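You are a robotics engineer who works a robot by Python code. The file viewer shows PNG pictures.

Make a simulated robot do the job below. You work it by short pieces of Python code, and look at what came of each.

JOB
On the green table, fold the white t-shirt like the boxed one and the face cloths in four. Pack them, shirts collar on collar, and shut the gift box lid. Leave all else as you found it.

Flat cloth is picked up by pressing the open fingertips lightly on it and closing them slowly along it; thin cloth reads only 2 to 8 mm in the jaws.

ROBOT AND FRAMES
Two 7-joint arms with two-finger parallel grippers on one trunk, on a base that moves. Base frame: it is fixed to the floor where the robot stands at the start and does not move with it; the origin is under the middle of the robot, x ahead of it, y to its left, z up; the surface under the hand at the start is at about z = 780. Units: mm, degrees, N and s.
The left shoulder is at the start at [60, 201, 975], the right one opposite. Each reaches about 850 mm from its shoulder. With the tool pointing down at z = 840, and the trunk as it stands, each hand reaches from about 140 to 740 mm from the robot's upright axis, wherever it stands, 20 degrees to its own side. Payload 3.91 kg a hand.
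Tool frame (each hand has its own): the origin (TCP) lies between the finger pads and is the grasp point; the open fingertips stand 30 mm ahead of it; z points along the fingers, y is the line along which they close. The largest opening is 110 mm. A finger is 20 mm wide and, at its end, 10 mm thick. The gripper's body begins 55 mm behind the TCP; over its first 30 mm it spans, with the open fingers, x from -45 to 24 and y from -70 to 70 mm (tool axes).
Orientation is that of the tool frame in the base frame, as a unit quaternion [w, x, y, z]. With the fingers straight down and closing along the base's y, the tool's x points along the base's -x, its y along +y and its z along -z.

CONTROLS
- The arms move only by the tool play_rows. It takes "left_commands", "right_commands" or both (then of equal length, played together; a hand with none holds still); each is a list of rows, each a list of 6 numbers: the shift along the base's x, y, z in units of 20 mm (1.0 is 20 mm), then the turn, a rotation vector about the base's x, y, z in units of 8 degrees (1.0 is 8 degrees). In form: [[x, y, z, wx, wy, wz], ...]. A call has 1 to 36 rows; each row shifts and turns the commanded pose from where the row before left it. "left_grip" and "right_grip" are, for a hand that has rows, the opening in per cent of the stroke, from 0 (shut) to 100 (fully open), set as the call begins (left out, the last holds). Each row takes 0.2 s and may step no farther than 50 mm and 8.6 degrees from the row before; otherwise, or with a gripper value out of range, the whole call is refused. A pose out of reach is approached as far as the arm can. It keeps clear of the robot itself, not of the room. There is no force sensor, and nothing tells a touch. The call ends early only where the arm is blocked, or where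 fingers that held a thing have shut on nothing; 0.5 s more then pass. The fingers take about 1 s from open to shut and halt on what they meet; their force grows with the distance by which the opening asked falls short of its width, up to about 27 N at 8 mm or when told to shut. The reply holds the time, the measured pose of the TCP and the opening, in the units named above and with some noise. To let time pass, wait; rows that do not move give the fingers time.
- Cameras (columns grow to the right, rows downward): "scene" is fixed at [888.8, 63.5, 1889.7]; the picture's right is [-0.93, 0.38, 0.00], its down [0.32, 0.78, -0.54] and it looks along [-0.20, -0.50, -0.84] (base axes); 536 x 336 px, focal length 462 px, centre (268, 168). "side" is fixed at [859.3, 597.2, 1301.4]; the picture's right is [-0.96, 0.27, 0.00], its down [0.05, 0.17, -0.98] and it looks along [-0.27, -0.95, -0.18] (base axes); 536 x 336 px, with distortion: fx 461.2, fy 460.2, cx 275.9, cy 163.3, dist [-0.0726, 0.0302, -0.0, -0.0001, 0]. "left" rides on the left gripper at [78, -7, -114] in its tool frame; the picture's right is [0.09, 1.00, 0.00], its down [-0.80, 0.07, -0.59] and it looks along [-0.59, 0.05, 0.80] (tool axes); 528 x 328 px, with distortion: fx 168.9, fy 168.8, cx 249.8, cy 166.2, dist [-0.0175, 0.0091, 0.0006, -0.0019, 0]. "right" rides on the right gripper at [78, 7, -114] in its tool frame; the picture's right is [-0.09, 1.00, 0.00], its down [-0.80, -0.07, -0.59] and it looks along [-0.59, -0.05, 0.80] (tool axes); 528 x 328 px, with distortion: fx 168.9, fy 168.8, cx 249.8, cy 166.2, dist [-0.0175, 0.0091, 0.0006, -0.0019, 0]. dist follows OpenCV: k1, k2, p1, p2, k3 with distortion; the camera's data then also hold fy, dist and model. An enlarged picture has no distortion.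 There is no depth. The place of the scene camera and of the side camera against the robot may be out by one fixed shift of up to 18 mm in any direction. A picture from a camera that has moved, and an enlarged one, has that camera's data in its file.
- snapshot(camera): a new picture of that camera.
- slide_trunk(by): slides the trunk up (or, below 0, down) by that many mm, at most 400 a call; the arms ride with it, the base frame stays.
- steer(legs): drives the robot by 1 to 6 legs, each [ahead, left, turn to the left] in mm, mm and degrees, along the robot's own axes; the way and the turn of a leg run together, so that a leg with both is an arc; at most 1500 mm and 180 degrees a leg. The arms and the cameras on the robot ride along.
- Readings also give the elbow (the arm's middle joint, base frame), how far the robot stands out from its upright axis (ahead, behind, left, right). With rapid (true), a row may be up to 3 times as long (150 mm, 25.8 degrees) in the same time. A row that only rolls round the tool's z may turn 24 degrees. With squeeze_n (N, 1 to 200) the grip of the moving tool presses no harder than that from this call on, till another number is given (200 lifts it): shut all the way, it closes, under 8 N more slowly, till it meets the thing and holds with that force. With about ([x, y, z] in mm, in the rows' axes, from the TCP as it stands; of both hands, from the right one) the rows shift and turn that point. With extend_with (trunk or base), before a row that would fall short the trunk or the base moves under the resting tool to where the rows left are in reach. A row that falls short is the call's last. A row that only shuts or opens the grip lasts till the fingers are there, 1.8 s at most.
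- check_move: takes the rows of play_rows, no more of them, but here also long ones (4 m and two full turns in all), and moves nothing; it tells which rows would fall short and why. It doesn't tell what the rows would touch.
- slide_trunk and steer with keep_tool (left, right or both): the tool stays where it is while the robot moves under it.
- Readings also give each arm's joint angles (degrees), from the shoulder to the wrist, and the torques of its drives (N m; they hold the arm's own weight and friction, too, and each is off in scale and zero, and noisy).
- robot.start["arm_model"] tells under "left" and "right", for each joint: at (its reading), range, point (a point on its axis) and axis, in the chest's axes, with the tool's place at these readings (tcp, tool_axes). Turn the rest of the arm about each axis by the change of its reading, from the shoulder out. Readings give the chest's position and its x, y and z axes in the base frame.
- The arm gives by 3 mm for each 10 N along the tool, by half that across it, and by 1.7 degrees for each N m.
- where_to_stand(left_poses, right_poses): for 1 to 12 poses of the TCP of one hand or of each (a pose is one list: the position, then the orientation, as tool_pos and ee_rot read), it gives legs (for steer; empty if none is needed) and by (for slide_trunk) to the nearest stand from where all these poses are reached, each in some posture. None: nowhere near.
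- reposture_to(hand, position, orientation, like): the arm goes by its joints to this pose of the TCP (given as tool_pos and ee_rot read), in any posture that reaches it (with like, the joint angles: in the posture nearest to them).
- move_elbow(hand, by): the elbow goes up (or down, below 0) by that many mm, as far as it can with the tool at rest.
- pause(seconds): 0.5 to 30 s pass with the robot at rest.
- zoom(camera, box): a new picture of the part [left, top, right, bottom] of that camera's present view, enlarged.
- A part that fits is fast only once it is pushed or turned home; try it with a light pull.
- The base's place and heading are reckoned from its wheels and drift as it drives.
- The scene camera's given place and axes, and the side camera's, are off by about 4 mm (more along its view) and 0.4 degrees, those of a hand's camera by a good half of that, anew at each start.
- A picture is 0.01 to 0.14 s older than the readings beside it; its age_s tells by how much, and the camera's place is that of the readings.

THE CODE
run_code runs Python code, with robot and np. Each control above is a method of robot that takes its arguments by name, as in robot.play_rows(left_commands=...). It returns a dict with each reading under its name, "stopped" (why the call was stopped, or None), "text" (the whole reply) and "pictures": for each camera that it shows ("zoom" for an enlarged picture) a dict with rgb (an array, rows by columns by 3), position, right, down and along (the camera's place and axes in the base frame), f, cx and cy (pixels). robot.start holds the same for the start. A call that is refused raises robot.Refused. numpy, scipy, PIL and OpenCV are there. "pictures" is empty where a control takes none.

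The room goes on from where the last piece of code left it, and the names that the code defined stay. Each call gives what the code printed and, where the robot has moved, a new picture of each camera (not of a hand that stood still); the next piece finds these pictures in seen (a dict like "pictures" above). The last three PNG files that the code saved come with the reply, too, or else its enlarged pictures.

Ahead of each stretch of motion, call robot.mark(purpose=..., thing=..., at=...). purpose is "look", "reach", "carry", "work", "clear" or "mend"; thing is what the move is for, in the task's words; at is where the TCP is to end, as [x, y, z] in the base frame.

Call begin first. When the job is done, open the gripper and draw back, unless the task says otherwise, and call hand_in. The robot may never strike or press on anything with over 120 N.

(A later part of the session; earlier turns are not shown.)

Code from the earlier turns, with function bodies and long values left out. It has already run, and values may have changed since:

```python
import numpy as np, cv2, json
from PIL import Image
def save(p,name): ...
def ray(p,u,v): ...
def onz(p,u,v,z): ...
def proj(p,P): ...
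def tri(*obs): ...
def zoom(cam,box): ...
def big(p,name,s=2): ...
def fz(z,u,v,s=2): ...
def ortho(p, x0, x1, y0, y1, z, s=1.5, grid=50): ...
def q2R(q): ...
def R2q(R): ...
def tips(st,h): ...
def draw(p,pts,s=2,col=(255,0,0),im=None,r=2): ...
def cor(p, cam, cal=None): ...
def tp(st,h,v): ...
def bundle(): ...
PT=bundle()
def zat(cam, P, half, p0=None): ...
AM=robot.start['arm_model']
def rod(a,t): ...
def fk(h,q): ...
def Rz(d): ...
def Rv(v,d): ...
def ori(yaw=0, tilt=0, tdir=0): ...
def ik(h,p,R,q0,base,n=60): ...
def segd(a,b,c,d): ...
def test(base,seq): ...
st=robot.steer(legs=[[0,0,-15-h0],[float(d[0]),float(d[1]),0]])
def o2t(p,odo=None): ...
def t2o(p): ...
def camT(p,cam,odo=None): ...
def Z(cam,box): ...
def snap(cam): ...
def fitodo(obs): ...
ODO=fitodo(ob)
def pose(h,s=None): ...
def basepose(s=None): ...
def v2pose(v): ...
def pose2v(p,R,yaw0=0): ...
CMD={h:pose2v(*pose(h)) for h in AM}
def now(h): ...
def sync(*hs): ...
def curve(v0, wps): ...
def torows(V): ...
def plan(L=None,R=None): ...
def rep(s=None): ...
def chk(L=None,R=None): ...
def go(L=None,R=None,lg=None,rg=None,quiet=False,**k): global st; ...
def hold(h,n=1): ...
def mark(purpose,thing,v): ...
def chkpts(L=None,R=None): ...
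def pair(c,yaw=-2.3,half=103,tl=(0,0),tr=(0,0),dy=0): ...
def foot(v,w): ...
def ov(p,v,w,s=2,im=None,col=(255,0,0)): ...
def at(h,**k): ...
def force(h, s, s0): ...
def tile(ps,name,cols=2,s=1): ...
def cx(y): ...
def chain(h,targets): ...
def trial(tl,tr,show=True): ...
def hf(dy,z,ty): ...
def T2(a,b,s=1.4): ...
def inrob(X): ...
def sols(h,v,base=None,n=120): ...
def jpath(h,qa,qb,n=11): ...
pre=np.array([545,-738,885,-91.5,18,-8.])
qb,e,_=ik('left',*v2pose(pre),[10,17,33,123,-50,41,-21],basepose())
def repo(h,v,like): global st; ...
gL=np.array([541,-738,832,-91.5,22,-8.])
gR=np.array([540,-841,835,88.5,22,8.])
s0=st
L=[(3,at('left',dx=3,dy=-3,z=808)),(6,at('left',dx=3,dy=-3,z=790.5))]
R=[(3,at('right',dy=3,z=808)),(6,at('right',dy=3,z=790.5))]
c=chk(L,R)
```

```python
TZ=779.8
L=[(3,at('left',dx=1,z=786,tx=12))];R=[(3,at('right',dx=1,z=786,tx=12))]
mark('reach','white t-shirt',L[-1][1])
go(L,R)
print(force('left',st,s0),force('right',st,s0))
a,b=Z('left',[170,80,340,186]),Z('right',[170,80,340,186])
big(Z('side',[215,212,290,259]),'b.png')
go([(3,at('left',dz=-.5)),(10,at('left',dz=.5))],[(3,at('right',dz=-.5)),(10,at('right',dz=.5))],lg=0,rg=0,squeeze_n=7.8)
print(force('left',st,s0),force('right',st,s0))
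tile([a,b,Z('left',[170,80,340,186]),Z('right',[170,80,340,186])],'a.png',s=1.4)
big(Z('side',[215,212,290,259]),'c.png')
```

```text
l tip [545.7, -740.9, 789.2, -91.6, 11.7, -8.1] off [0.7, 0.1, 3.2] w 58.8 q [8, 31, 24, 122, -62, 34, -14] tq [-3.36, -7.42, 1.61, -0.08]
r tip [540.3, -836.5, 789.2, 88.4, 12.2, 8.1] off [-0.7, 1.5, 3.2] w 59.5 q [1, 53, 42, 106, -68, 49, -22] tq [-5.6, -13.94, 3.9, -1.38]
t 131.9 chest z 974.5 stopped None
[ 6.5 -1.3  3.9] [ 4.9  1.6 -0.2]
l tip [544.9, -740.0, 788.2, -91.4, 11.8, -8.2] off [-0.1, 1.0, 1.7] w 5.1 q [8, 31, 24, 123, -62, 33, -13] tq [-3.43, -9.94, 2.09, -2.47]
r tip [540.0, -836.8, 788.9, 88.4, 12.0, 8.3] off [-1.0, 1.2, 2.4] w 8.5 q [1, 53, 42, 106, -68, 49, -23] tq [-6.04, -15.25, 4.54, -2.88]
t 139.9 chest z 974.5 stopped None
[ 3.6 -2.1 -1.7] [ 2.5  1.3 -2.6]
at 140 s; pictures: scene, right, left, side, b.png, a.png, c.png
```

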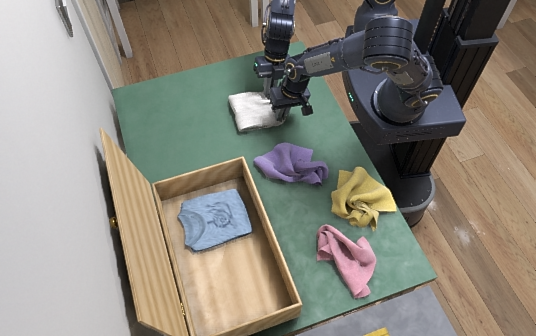

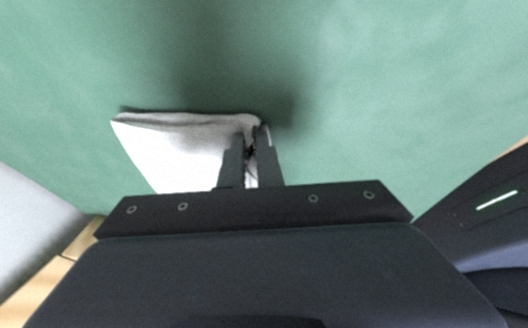

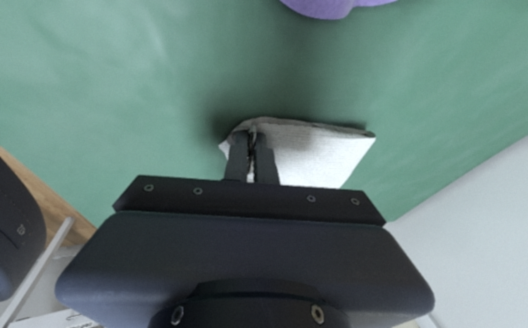

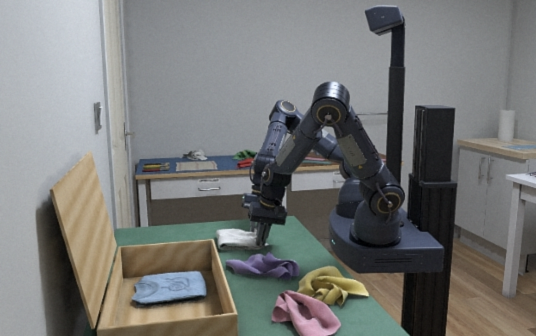

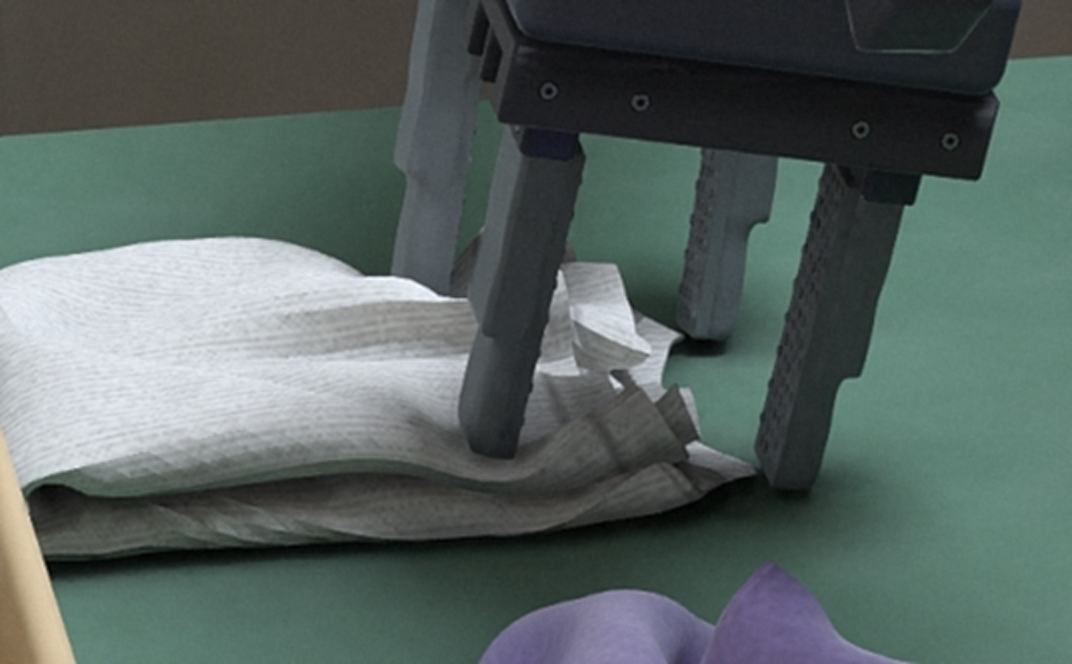

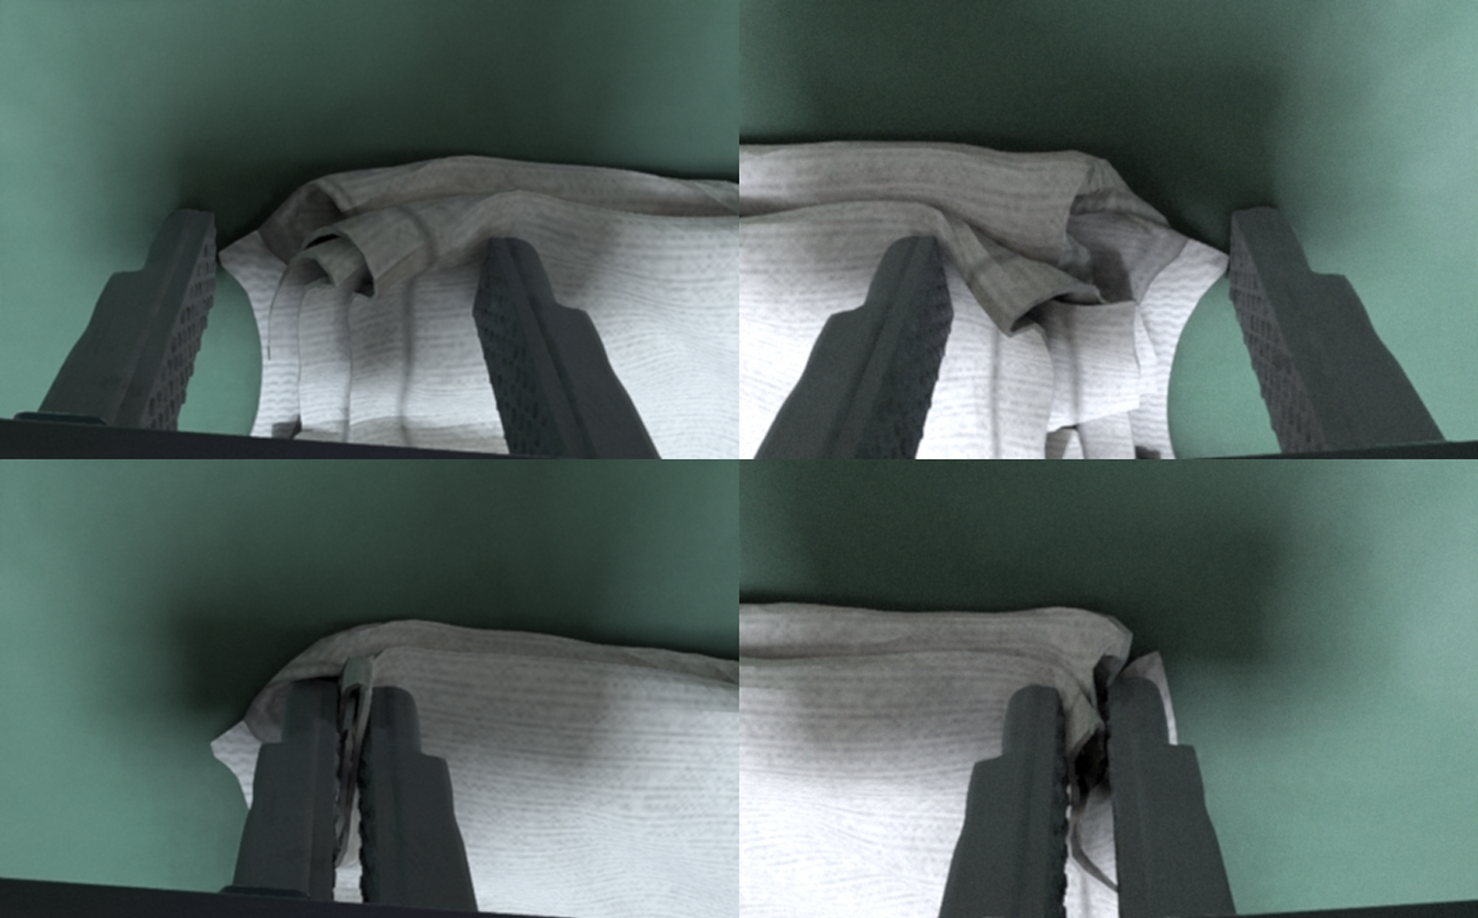

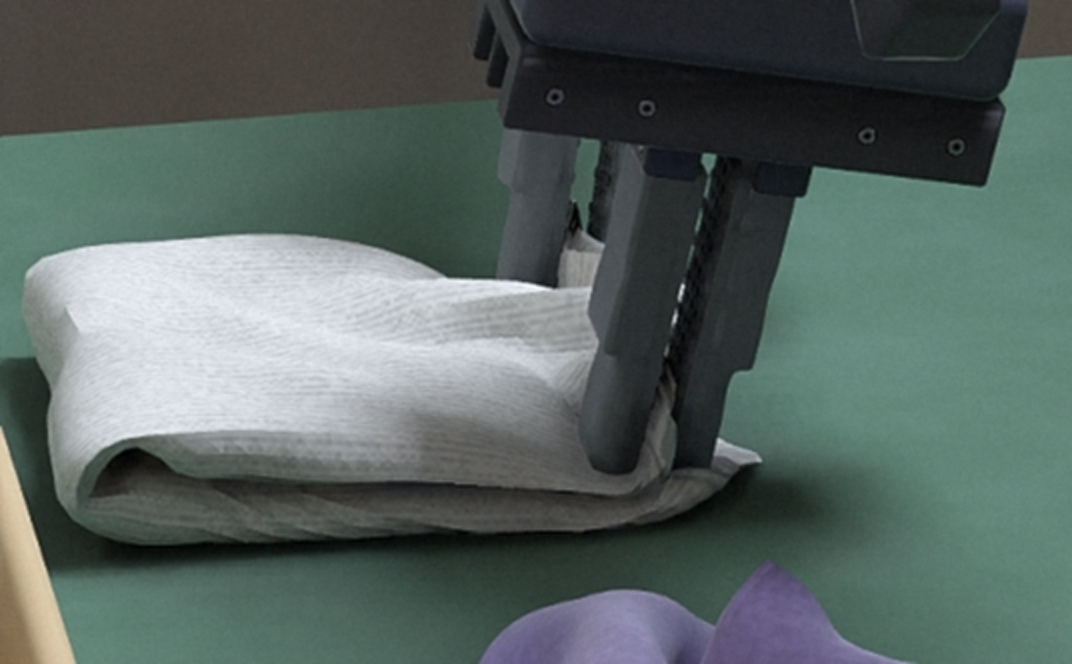

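```python
pl=Z('left',[190,70,400,200]);pr=Z('right',[90,70,310,206])
big(pl,'a.png');big(pr,'b.png')
tile([ortho(pl,480,720,-830,-690,790,s=3),ortho(pr,480,720,-890,-750,790,s=3),ortho(Z('scene',[215,80,305,140]),480,720,-880,-700,790,s=3)],'c.png',cols=3)
```

```text
at 140 s; pictures: a.png, b.png, c.png
```

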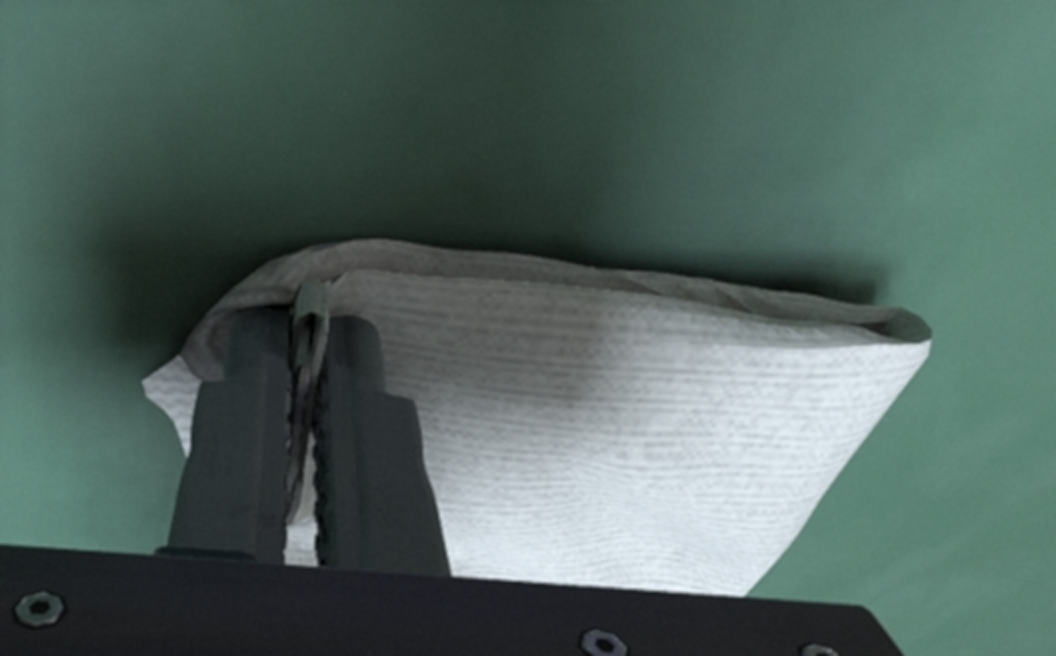

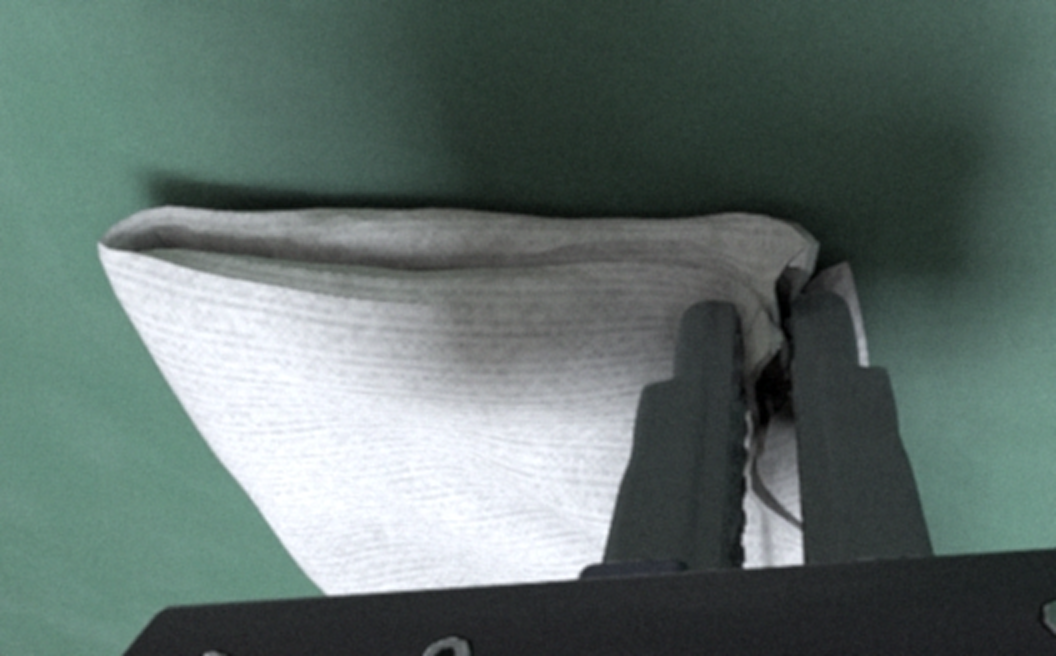

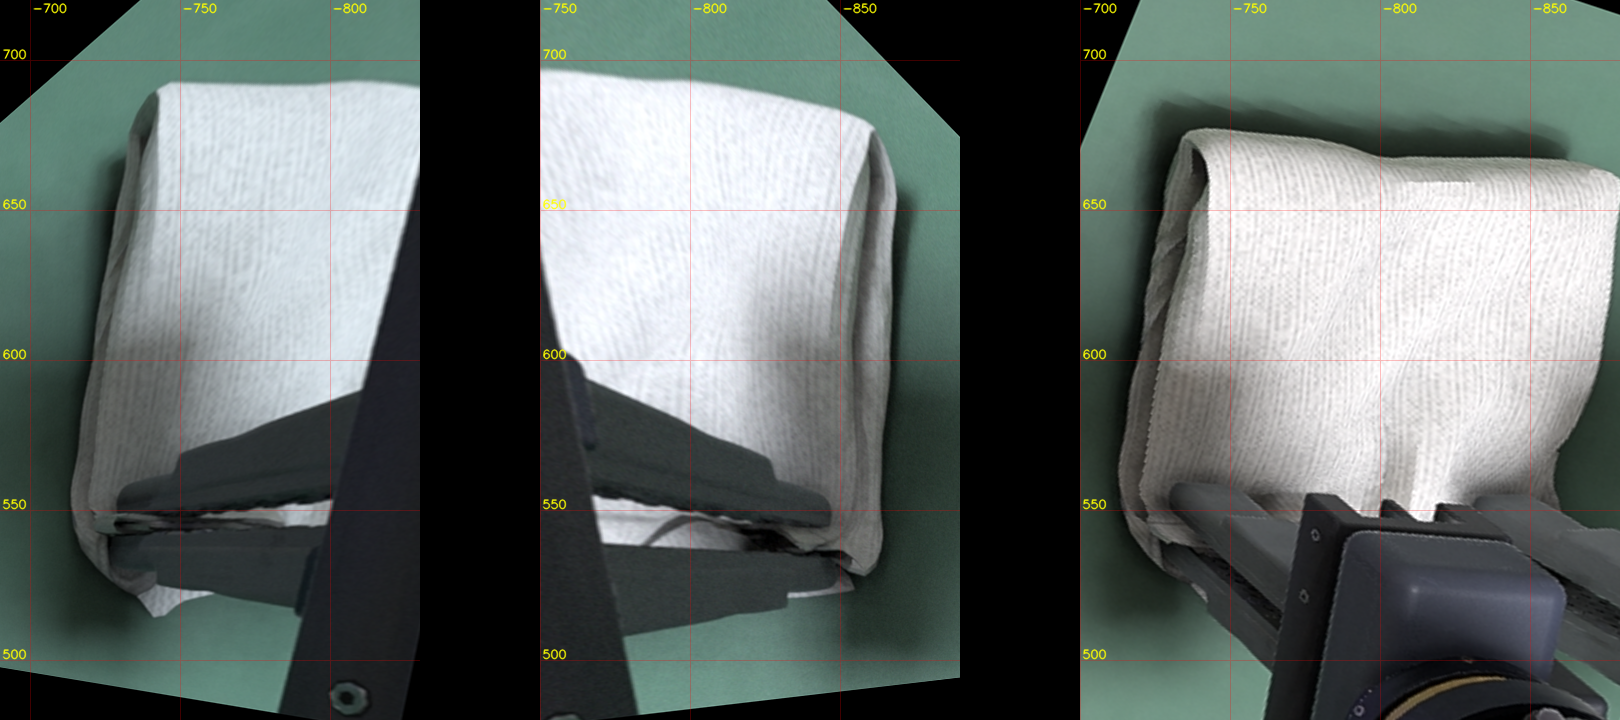

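```python
def pinchpose(xin,y,w,al,yaw,zin,ty=0):
    # inner pad edge at (xin, zin); the outer finger is toward -x
    return np.array([xin-w/2*np.cos(np.radians(al)),y,zin-w/2*np.sin(np.radians(al)),yaw,al,ty])
g=pinchpose(556,-733,52,8,-91.5,786)
L=[(2,at('left',dz=10,dx=-4)),(5,np.r_[g[:2],803,g[3:]]),(9,g)]
c=chk(L)
if 'every row' in c['text']:
    mark('mend','white t-shirt',g)
    go(L,lg=52)
    big(Z('left',[170,80,340,186]),'a.png');big(Z('side',[215,212,290,259]),'b.png')
```

```text
left_commands 9 max step 7.0 4.3
every row is in reach
l tip [530.3, -732.2, 785.0, -91.6, 7.9, 0.1] off [0.1, 0.8, 2.6] w 52.0 q [4, 33, 24, 120, -59, 44, -14] tq [-3.53, -10.48, 1.69, -1.32]
r tip [540.0, -836.9, 789.1, 88.4, 12.0, 8.1] off [-1.0, 1.1, 2.6] w 8.5 q [1, 53, 42, 106, -68, 49, -23] tq [-5.95, -14.24, 4.57, -2.93]
t 142.2 chest z 974.7 stopped None
at 142 s; pictures: scene, left, side, a.png, b.png
```

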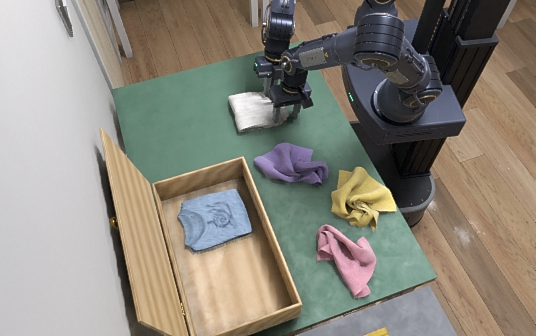

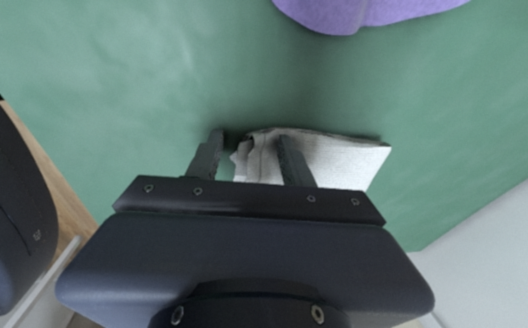

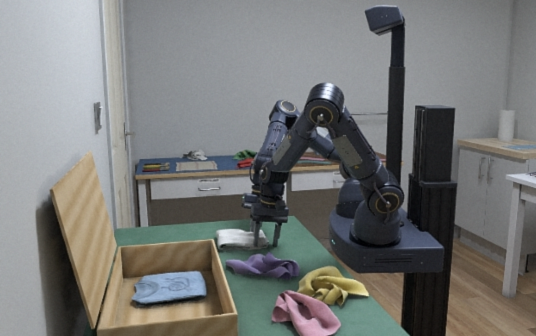

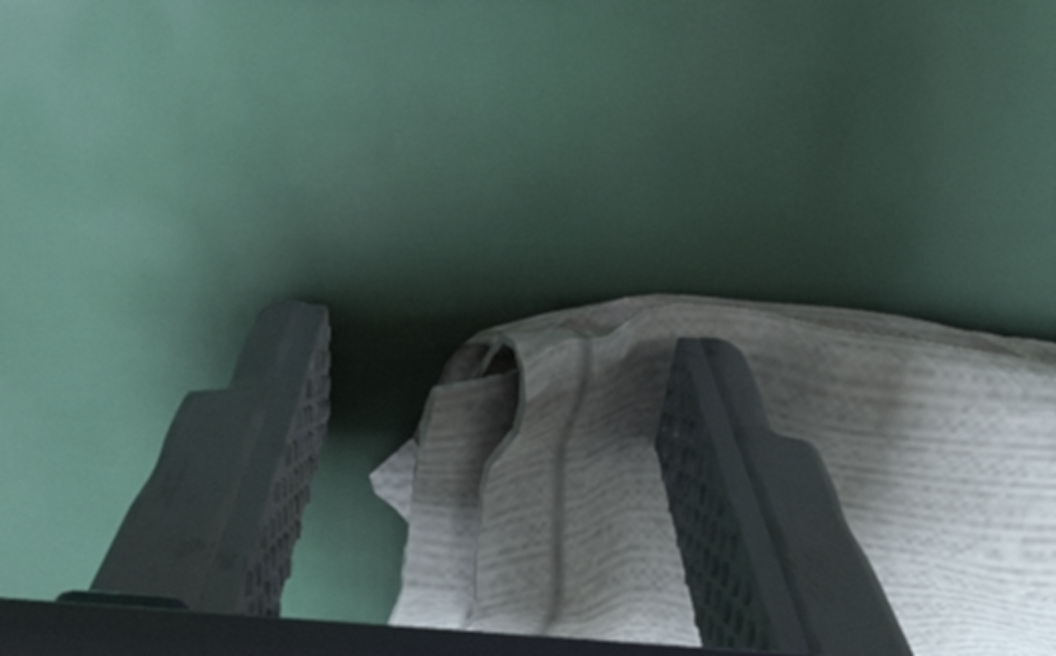

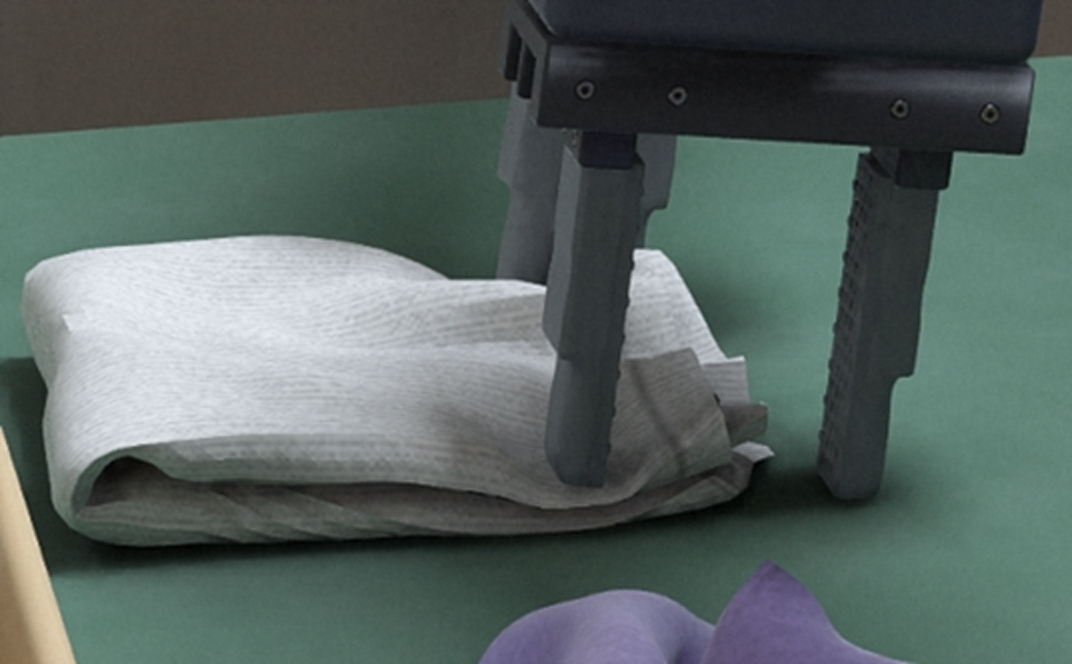

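```python
for w_,al in((39,11),(27,15)):
    g=pinchpose(556,-733,w_,al,-91.5,786.4); go([(2,g)],lg=w_,squeeze_n=15,quiet=True)
rep()
a=Z('left',[170,80,340,186]);big(Z('side',[215,212,290,259]),'b.png')
g=pinchpose(554,-733,9,16,-91.5,788)
go([(3,g),(6,g)],lg=0,squeeze_n=7.8)
tile([a,Z('left',[170,80,340,186])],'a.png',s=1.4);big(Z('side',[215,212,290,259]),'c.png')
```

```text
l tip [540.5, -732.3, 785.8, -91.8, 14.3, 0.0] off [-2.5, 0.7, 2.9] w 27.5 q [0, 32, 20, 123, -68, 40, -4] tq [-2.79, -10.48, 0.9, -4.44]
r tip [540.1, -837.0, 788.8, 88.4, 12.0, 8.3] off [-0.9, 1.0, 2.3] w 8.5 q [1, 53, 42, 106, -68, 49, -23] tq [-5.86, -14.53, 4.64, -3.05]
t 143.9 chest z 974.5 stopped None
l tip [549.7, -732.3, 788.2, -91.4, 16.0, -0.2] off [-0.0, 0.7, 1.4] w 7.8 q [0, 32, 20, 123, -70, 40, -3] tq [-3.73, -11.01, 2.02, -2.39]
r tip [540.1, -836.9, 789.0, 88.4, 12.0, 8.3] off [-0.9, 1.1, 2.5] w 8.5 q [1, 53, 42, 106, -68, 49, -23] tq [-5.94, -14.52, 4.8, -2.98]
t 145.7 chest z 974.5 stopped None
at 146 s; pictures: scene, left, side, b.png, a.png, c.png
```

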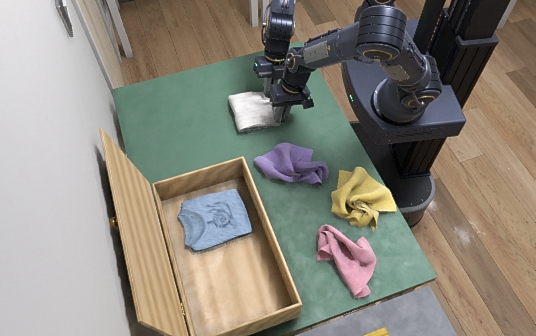

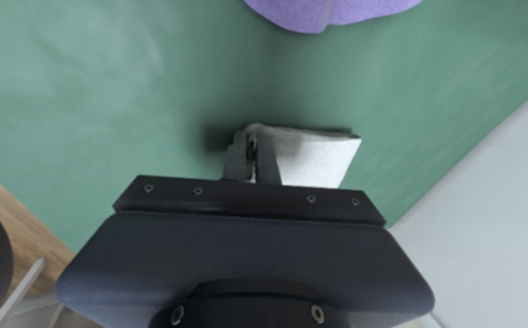

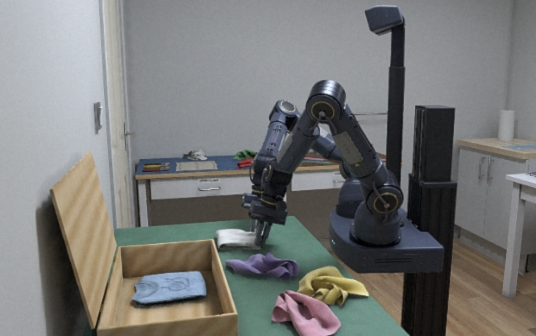

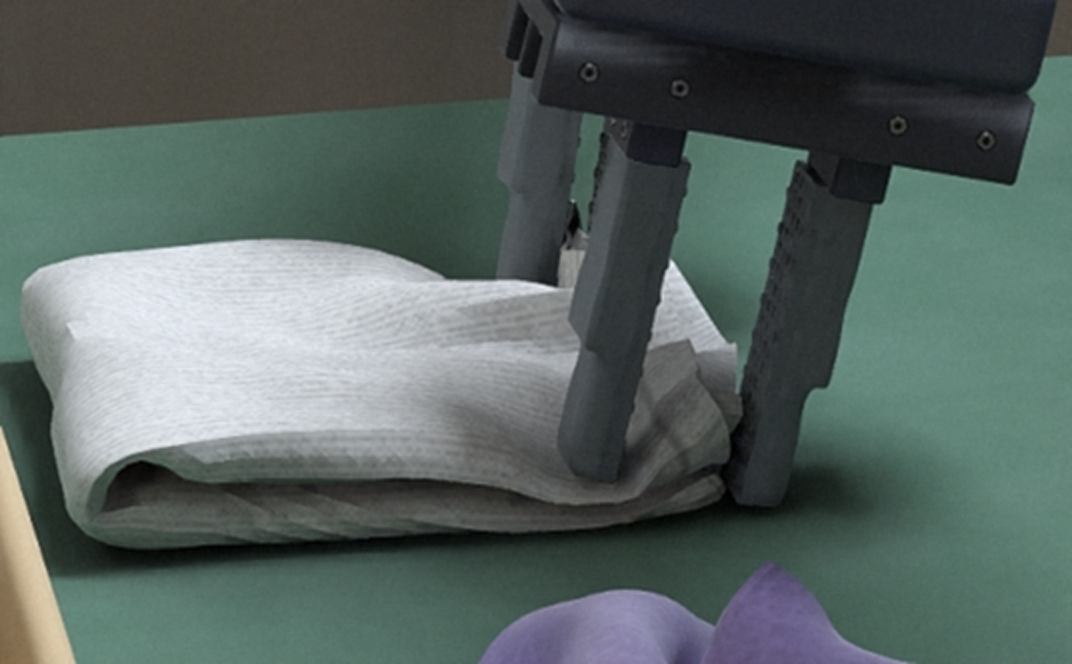

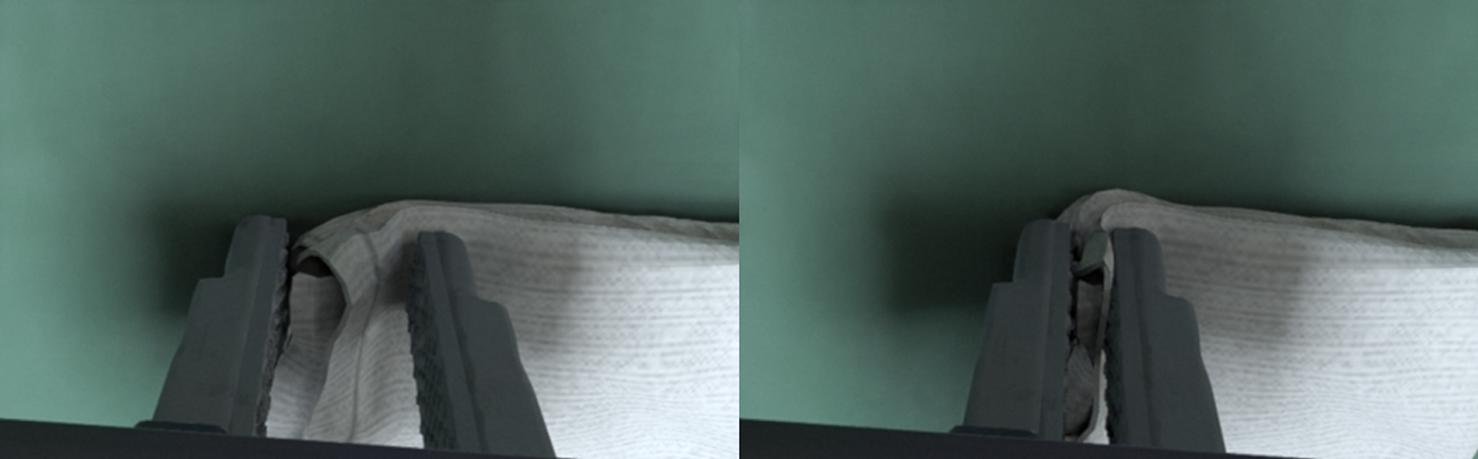

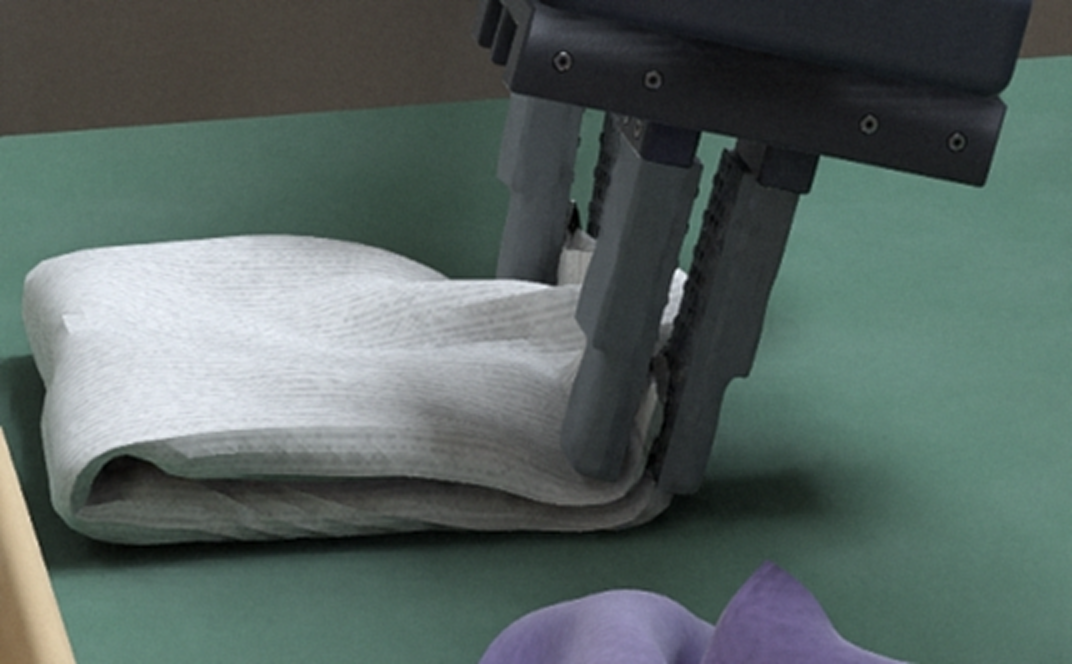

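```python
a0,b0=CMD['left'].copy(),CMD['right'].copy()
def cp(dx,z,tx): return [a0[0]+dx,a0[1]-dx*.05,z,-93,tx+2,-2],[b0[0]+dx,b0[1]-dx*.05,z,86.5,tx,7]
w=[(2,cp(1,798,13)),(6,cp(22,865,12))]
L=[(t,p[0]) for t,p in w];R=[(t,p[1]) for t,p in w]
c=chk(L,R)
if 'every row' in c['text']:
    mark('carry','white t-shirt',np.array([885,-437,835,-93,14,-2.]))
    go(L,R,lg=0,rg=0,squeeze_n=200)
    tile([Z('left',[150,60,390,209]),Z('right',[110,60,350,209])],'a.png',s=1.4);big(Z('side',[205,190,300,255]),'b.png')
```

```text
left_commands 6 max step 22.1 1.4
right_commands 6 max step 22.1 1.3
every row is in reach
l tip [571.7, -734.3, 864.6, -93.2, 13.9, -2.1] off [0.1, -0.2, -0.4] w 6.5 q [6, 24, 28, 114, -50, 50, -26] tq [-4.44, -11.67, 2.69, -4.87]
r tip [561.3, -837.3, 866.2, 86.4, 11.9, 7.3] off [-1.7, 1.8, 1.2] w 7.5 q [0, 48, 48, 98, -58, 60, -30] tq [-6.52, -15.63, 5.49, -3.88]
t 148.3 chest z 974.9 stopped None
at 148 s; pictures: scene, right, left, side, a.png, b.png
```

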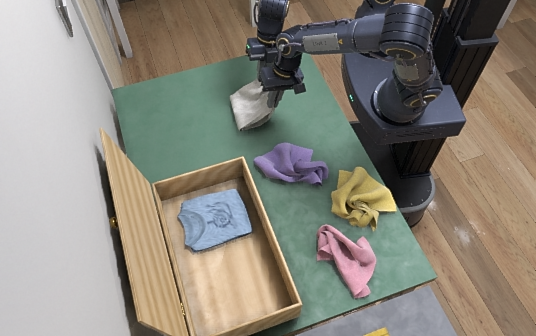

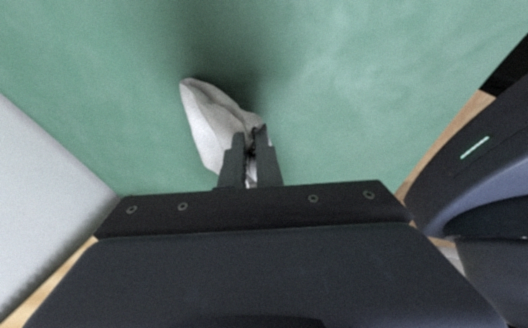

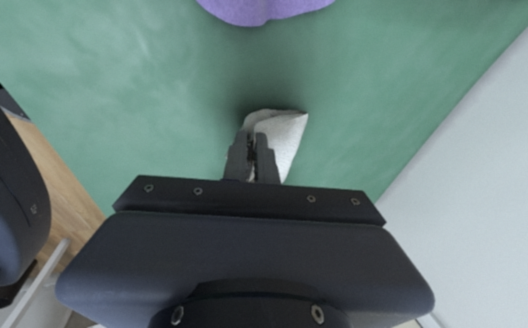

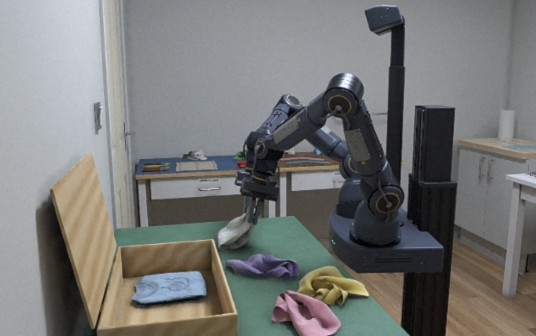

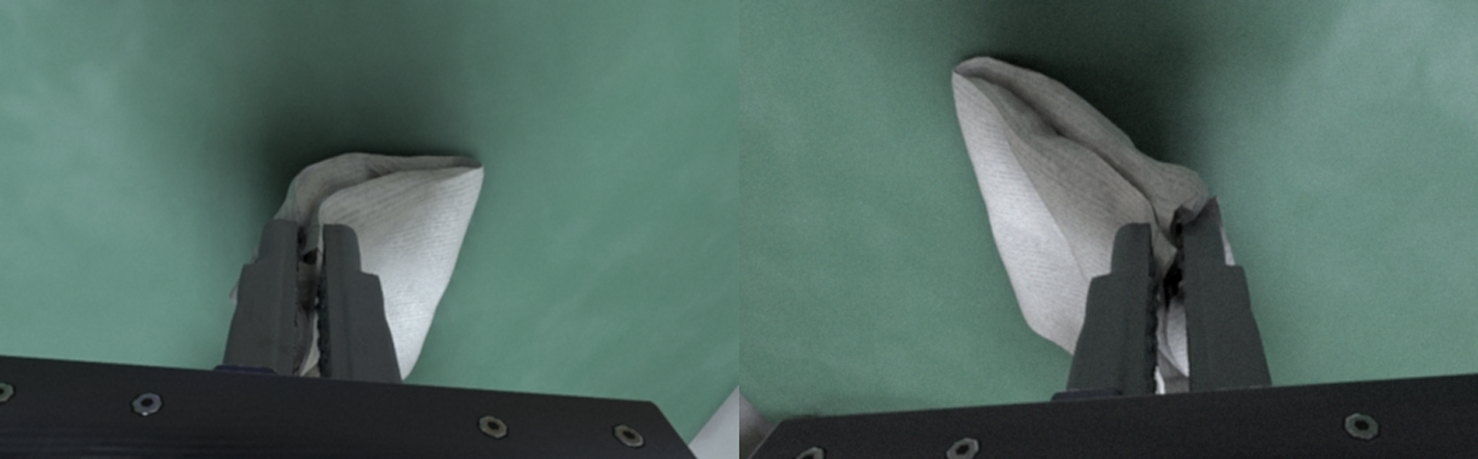

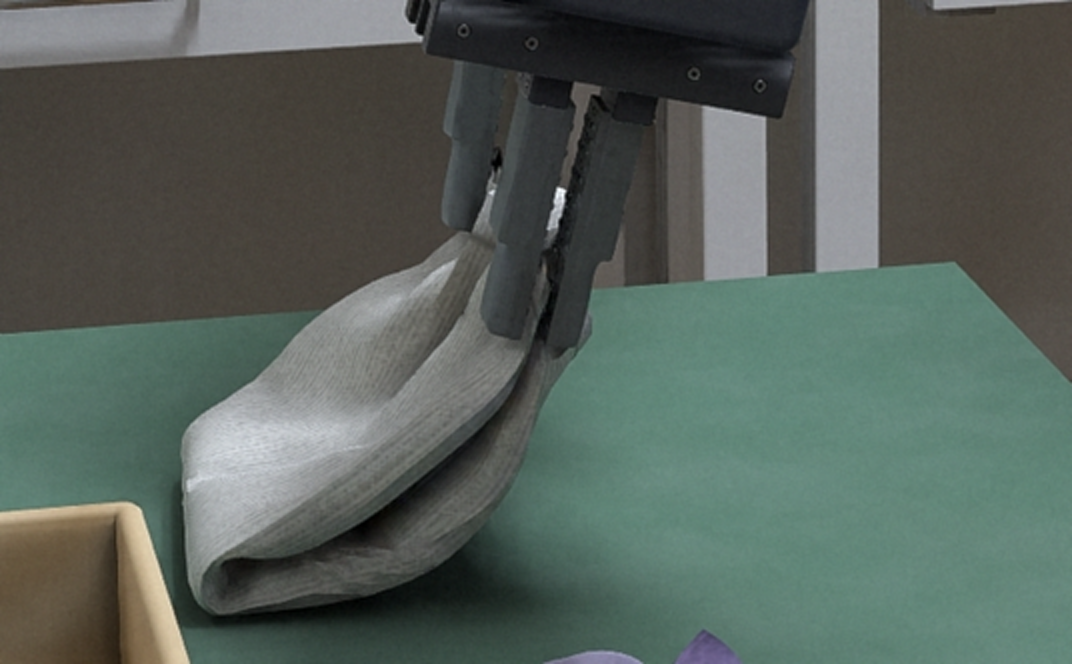

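```python
w=[(4,cp(50,950,10)),(9,cp(65,1040,8))]
L=[(t,p[0]) for t,p in w];R=[(t,p[1]) for t,p in w]
c=chk(L,R)
def drive(x,y,h,turn_first=True):
    global st
    b=basepose();rel={k:(Rz(b[2]).T@(v2pose(CMD[k])[0]-[b[0],b[1],0]),Rz(b[2]).T@v2pose(CMD[k])[1],CMD[k][3]-b[2]) for k in AM}
    d=Rz(h if turn_first else b[2]).T@np.array([x-b[0],y-b[1],0]); legs=[[0,0,float(h-b[2])],[float(d[0]),float(d[1]),0]]
    if not turn_first: legs=legs[::-1]
    legs=[l for l in legs if np.abs(l).max()>.3]
    st=robot.steer(legs=legs)
    if st['stopped']: print(st['text'])
    b=basepose()
    for k in AM: CMD[k]=pose2v(Rz(b[2])@rel[k][0]+[b[0],b[1],0],Rz(b[2])@rel[k][1],rel[k][2]+b[2])
    print(np.round(b,1));rep()
if 'every row' in c['text']:
    go(L,R)
    if min(st['left_width'],st['right_width'])>5.5:
        drive(145,-517,-0.5)
    big(Z('side',[150,100,330,260]),'a.png');big(Z('scene',[150,60,400,260]),'b.png')
```

```text
left_commands 9 max step 26.2 0.6
right_commands 9 max step 26.2 0.6
every row is in reach
l tip [614.8, -736.0, 1039.8, -93.3, 10.0, -2.0] off [0.2, 0.3, -0.2] w 6.5 q [4, 21, 36, 83, -35, 82, -46] tq [-4.58, -12.95, 2.92, -6.03]
r tip [604.8, -839.9, 1040.6, 86.5, 8.0, 7.3] off [-1.2, 1.4, 0.6] w 7.5 q [-11, 47, 52, 63, -46, 91, -46] tq [-7.62, -16.47, 4.54, -4.73]
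t 150.6 chest z 974.4 stopped None
[ 1.448e+02 -5.130e+02 -2.000e-01  9.744e+02]
l tip [634.9, -365.1, 1039.7, -79.2, 10.2, 0.5] off [2.1, -3.1, -0.3] w 6.5 q [4, 21, 36, 83, -35, 82, -46] tq [-4.51, -12.28, 2.95, -6.23]
r tip [650.6, -468.5, 1041.1, 100.5, 5.9, 8.8] off [0.2, -2.7, 1.1] w 7.5 q [-11, 47, 52, 63, -46, 91, -46] tq [-6.98, -16.76, 4.7, -4.4]
t 153.6 chest z 974.4 stopped None
at 154 s; pictures: scene, right, left, side, a.png, b.png
```

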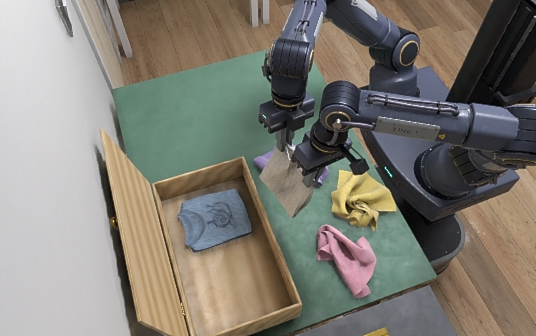

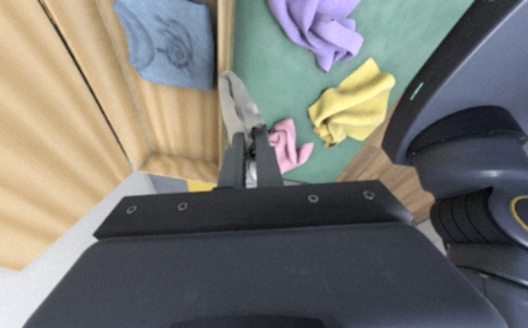

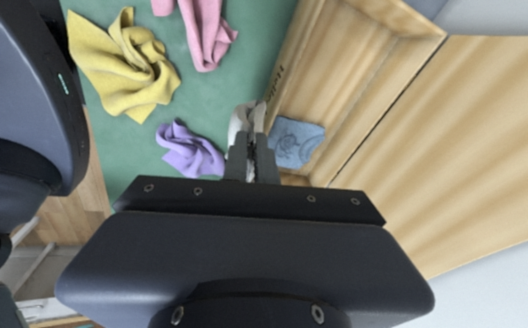

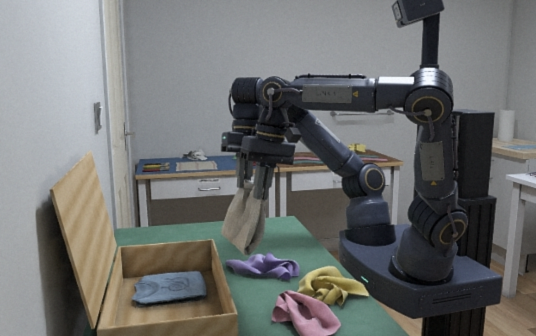

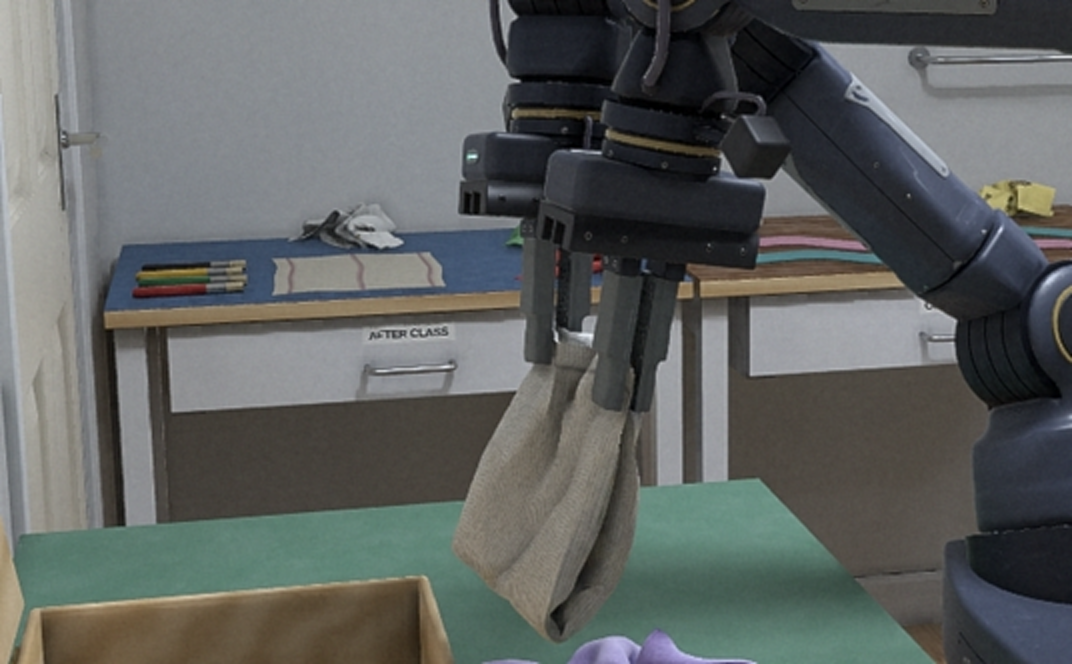

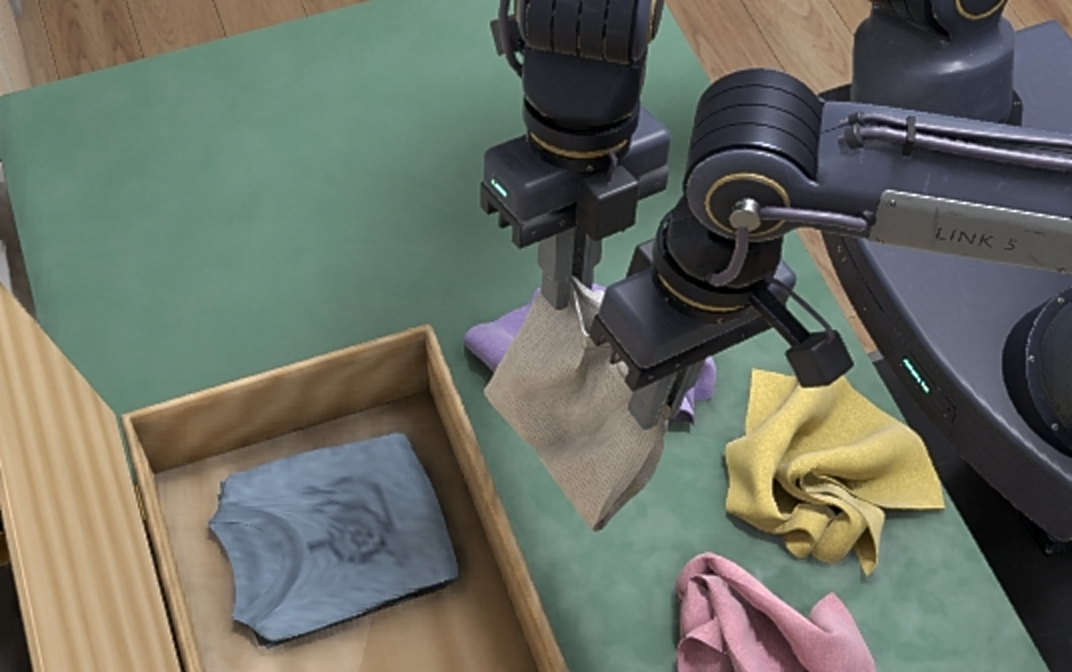

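```python
pr=Z('right',[90,0,410,199]);pl=Z('left',[50,0,370,199])
ks=('bcN','bsN','bfN','boxNR','boxFR','ye1','ye2','ye3','bsF','bfF','bcF','pi1')
P=np.array([PT[k] for k in ks])
Image.fromarray(draw(pr,P)).save('a.png');Image.fromarray(draw(pl,P)).save('b.png')
for k,a,b in zip(ks,proj(pr,P)*2+.5,proj(pl,P)*2+.5): print(k,a.round(),b.round())
sa=Z('side',[150,100,330,260]);sb=Z('scene',[150,60,400,260])
print(tri(fz(sa,557,641),fz(sb,597,529)),tri(fz(sa,453,548),fz(sb,486,395)))
zc2=Z('side',[225,150,285,215]);Image.fromarray(draw(zc2,np.vstack([o2t(x) for h in AM for x in tips(st,h)]))).save('c.png')
```

```text
bcN [128. 200.] [900. 461.]
bsN [178. 251.] [896. 428.]
bfN [391. 296.] [747. 386.]
boxNR [427. 609.] [ 954. -139.]
boxFR [ 434. -167.] [633. 621.]
ye1 [899. 460.] [68. 47.]
ye2 [928. 182.] [299. 416.]
ye3 [770. 480.] [269.  30.]
bsF [ 84. -78.] [812. 561.]
bfF [375.  13.] [686. 532.]
bcF [71. 13.] [849. 535.]
pi1 [734. 468.] [341.  58.]
(array([ 673.04009154, -362.10284426,  910.32012075]), [1.3, 1.3]) (array([ 709.20349644, -484.78848269,  926.47666654]), [2.2, 2.2])
at 155 s; pictures: a.png, b.png, c.png
```

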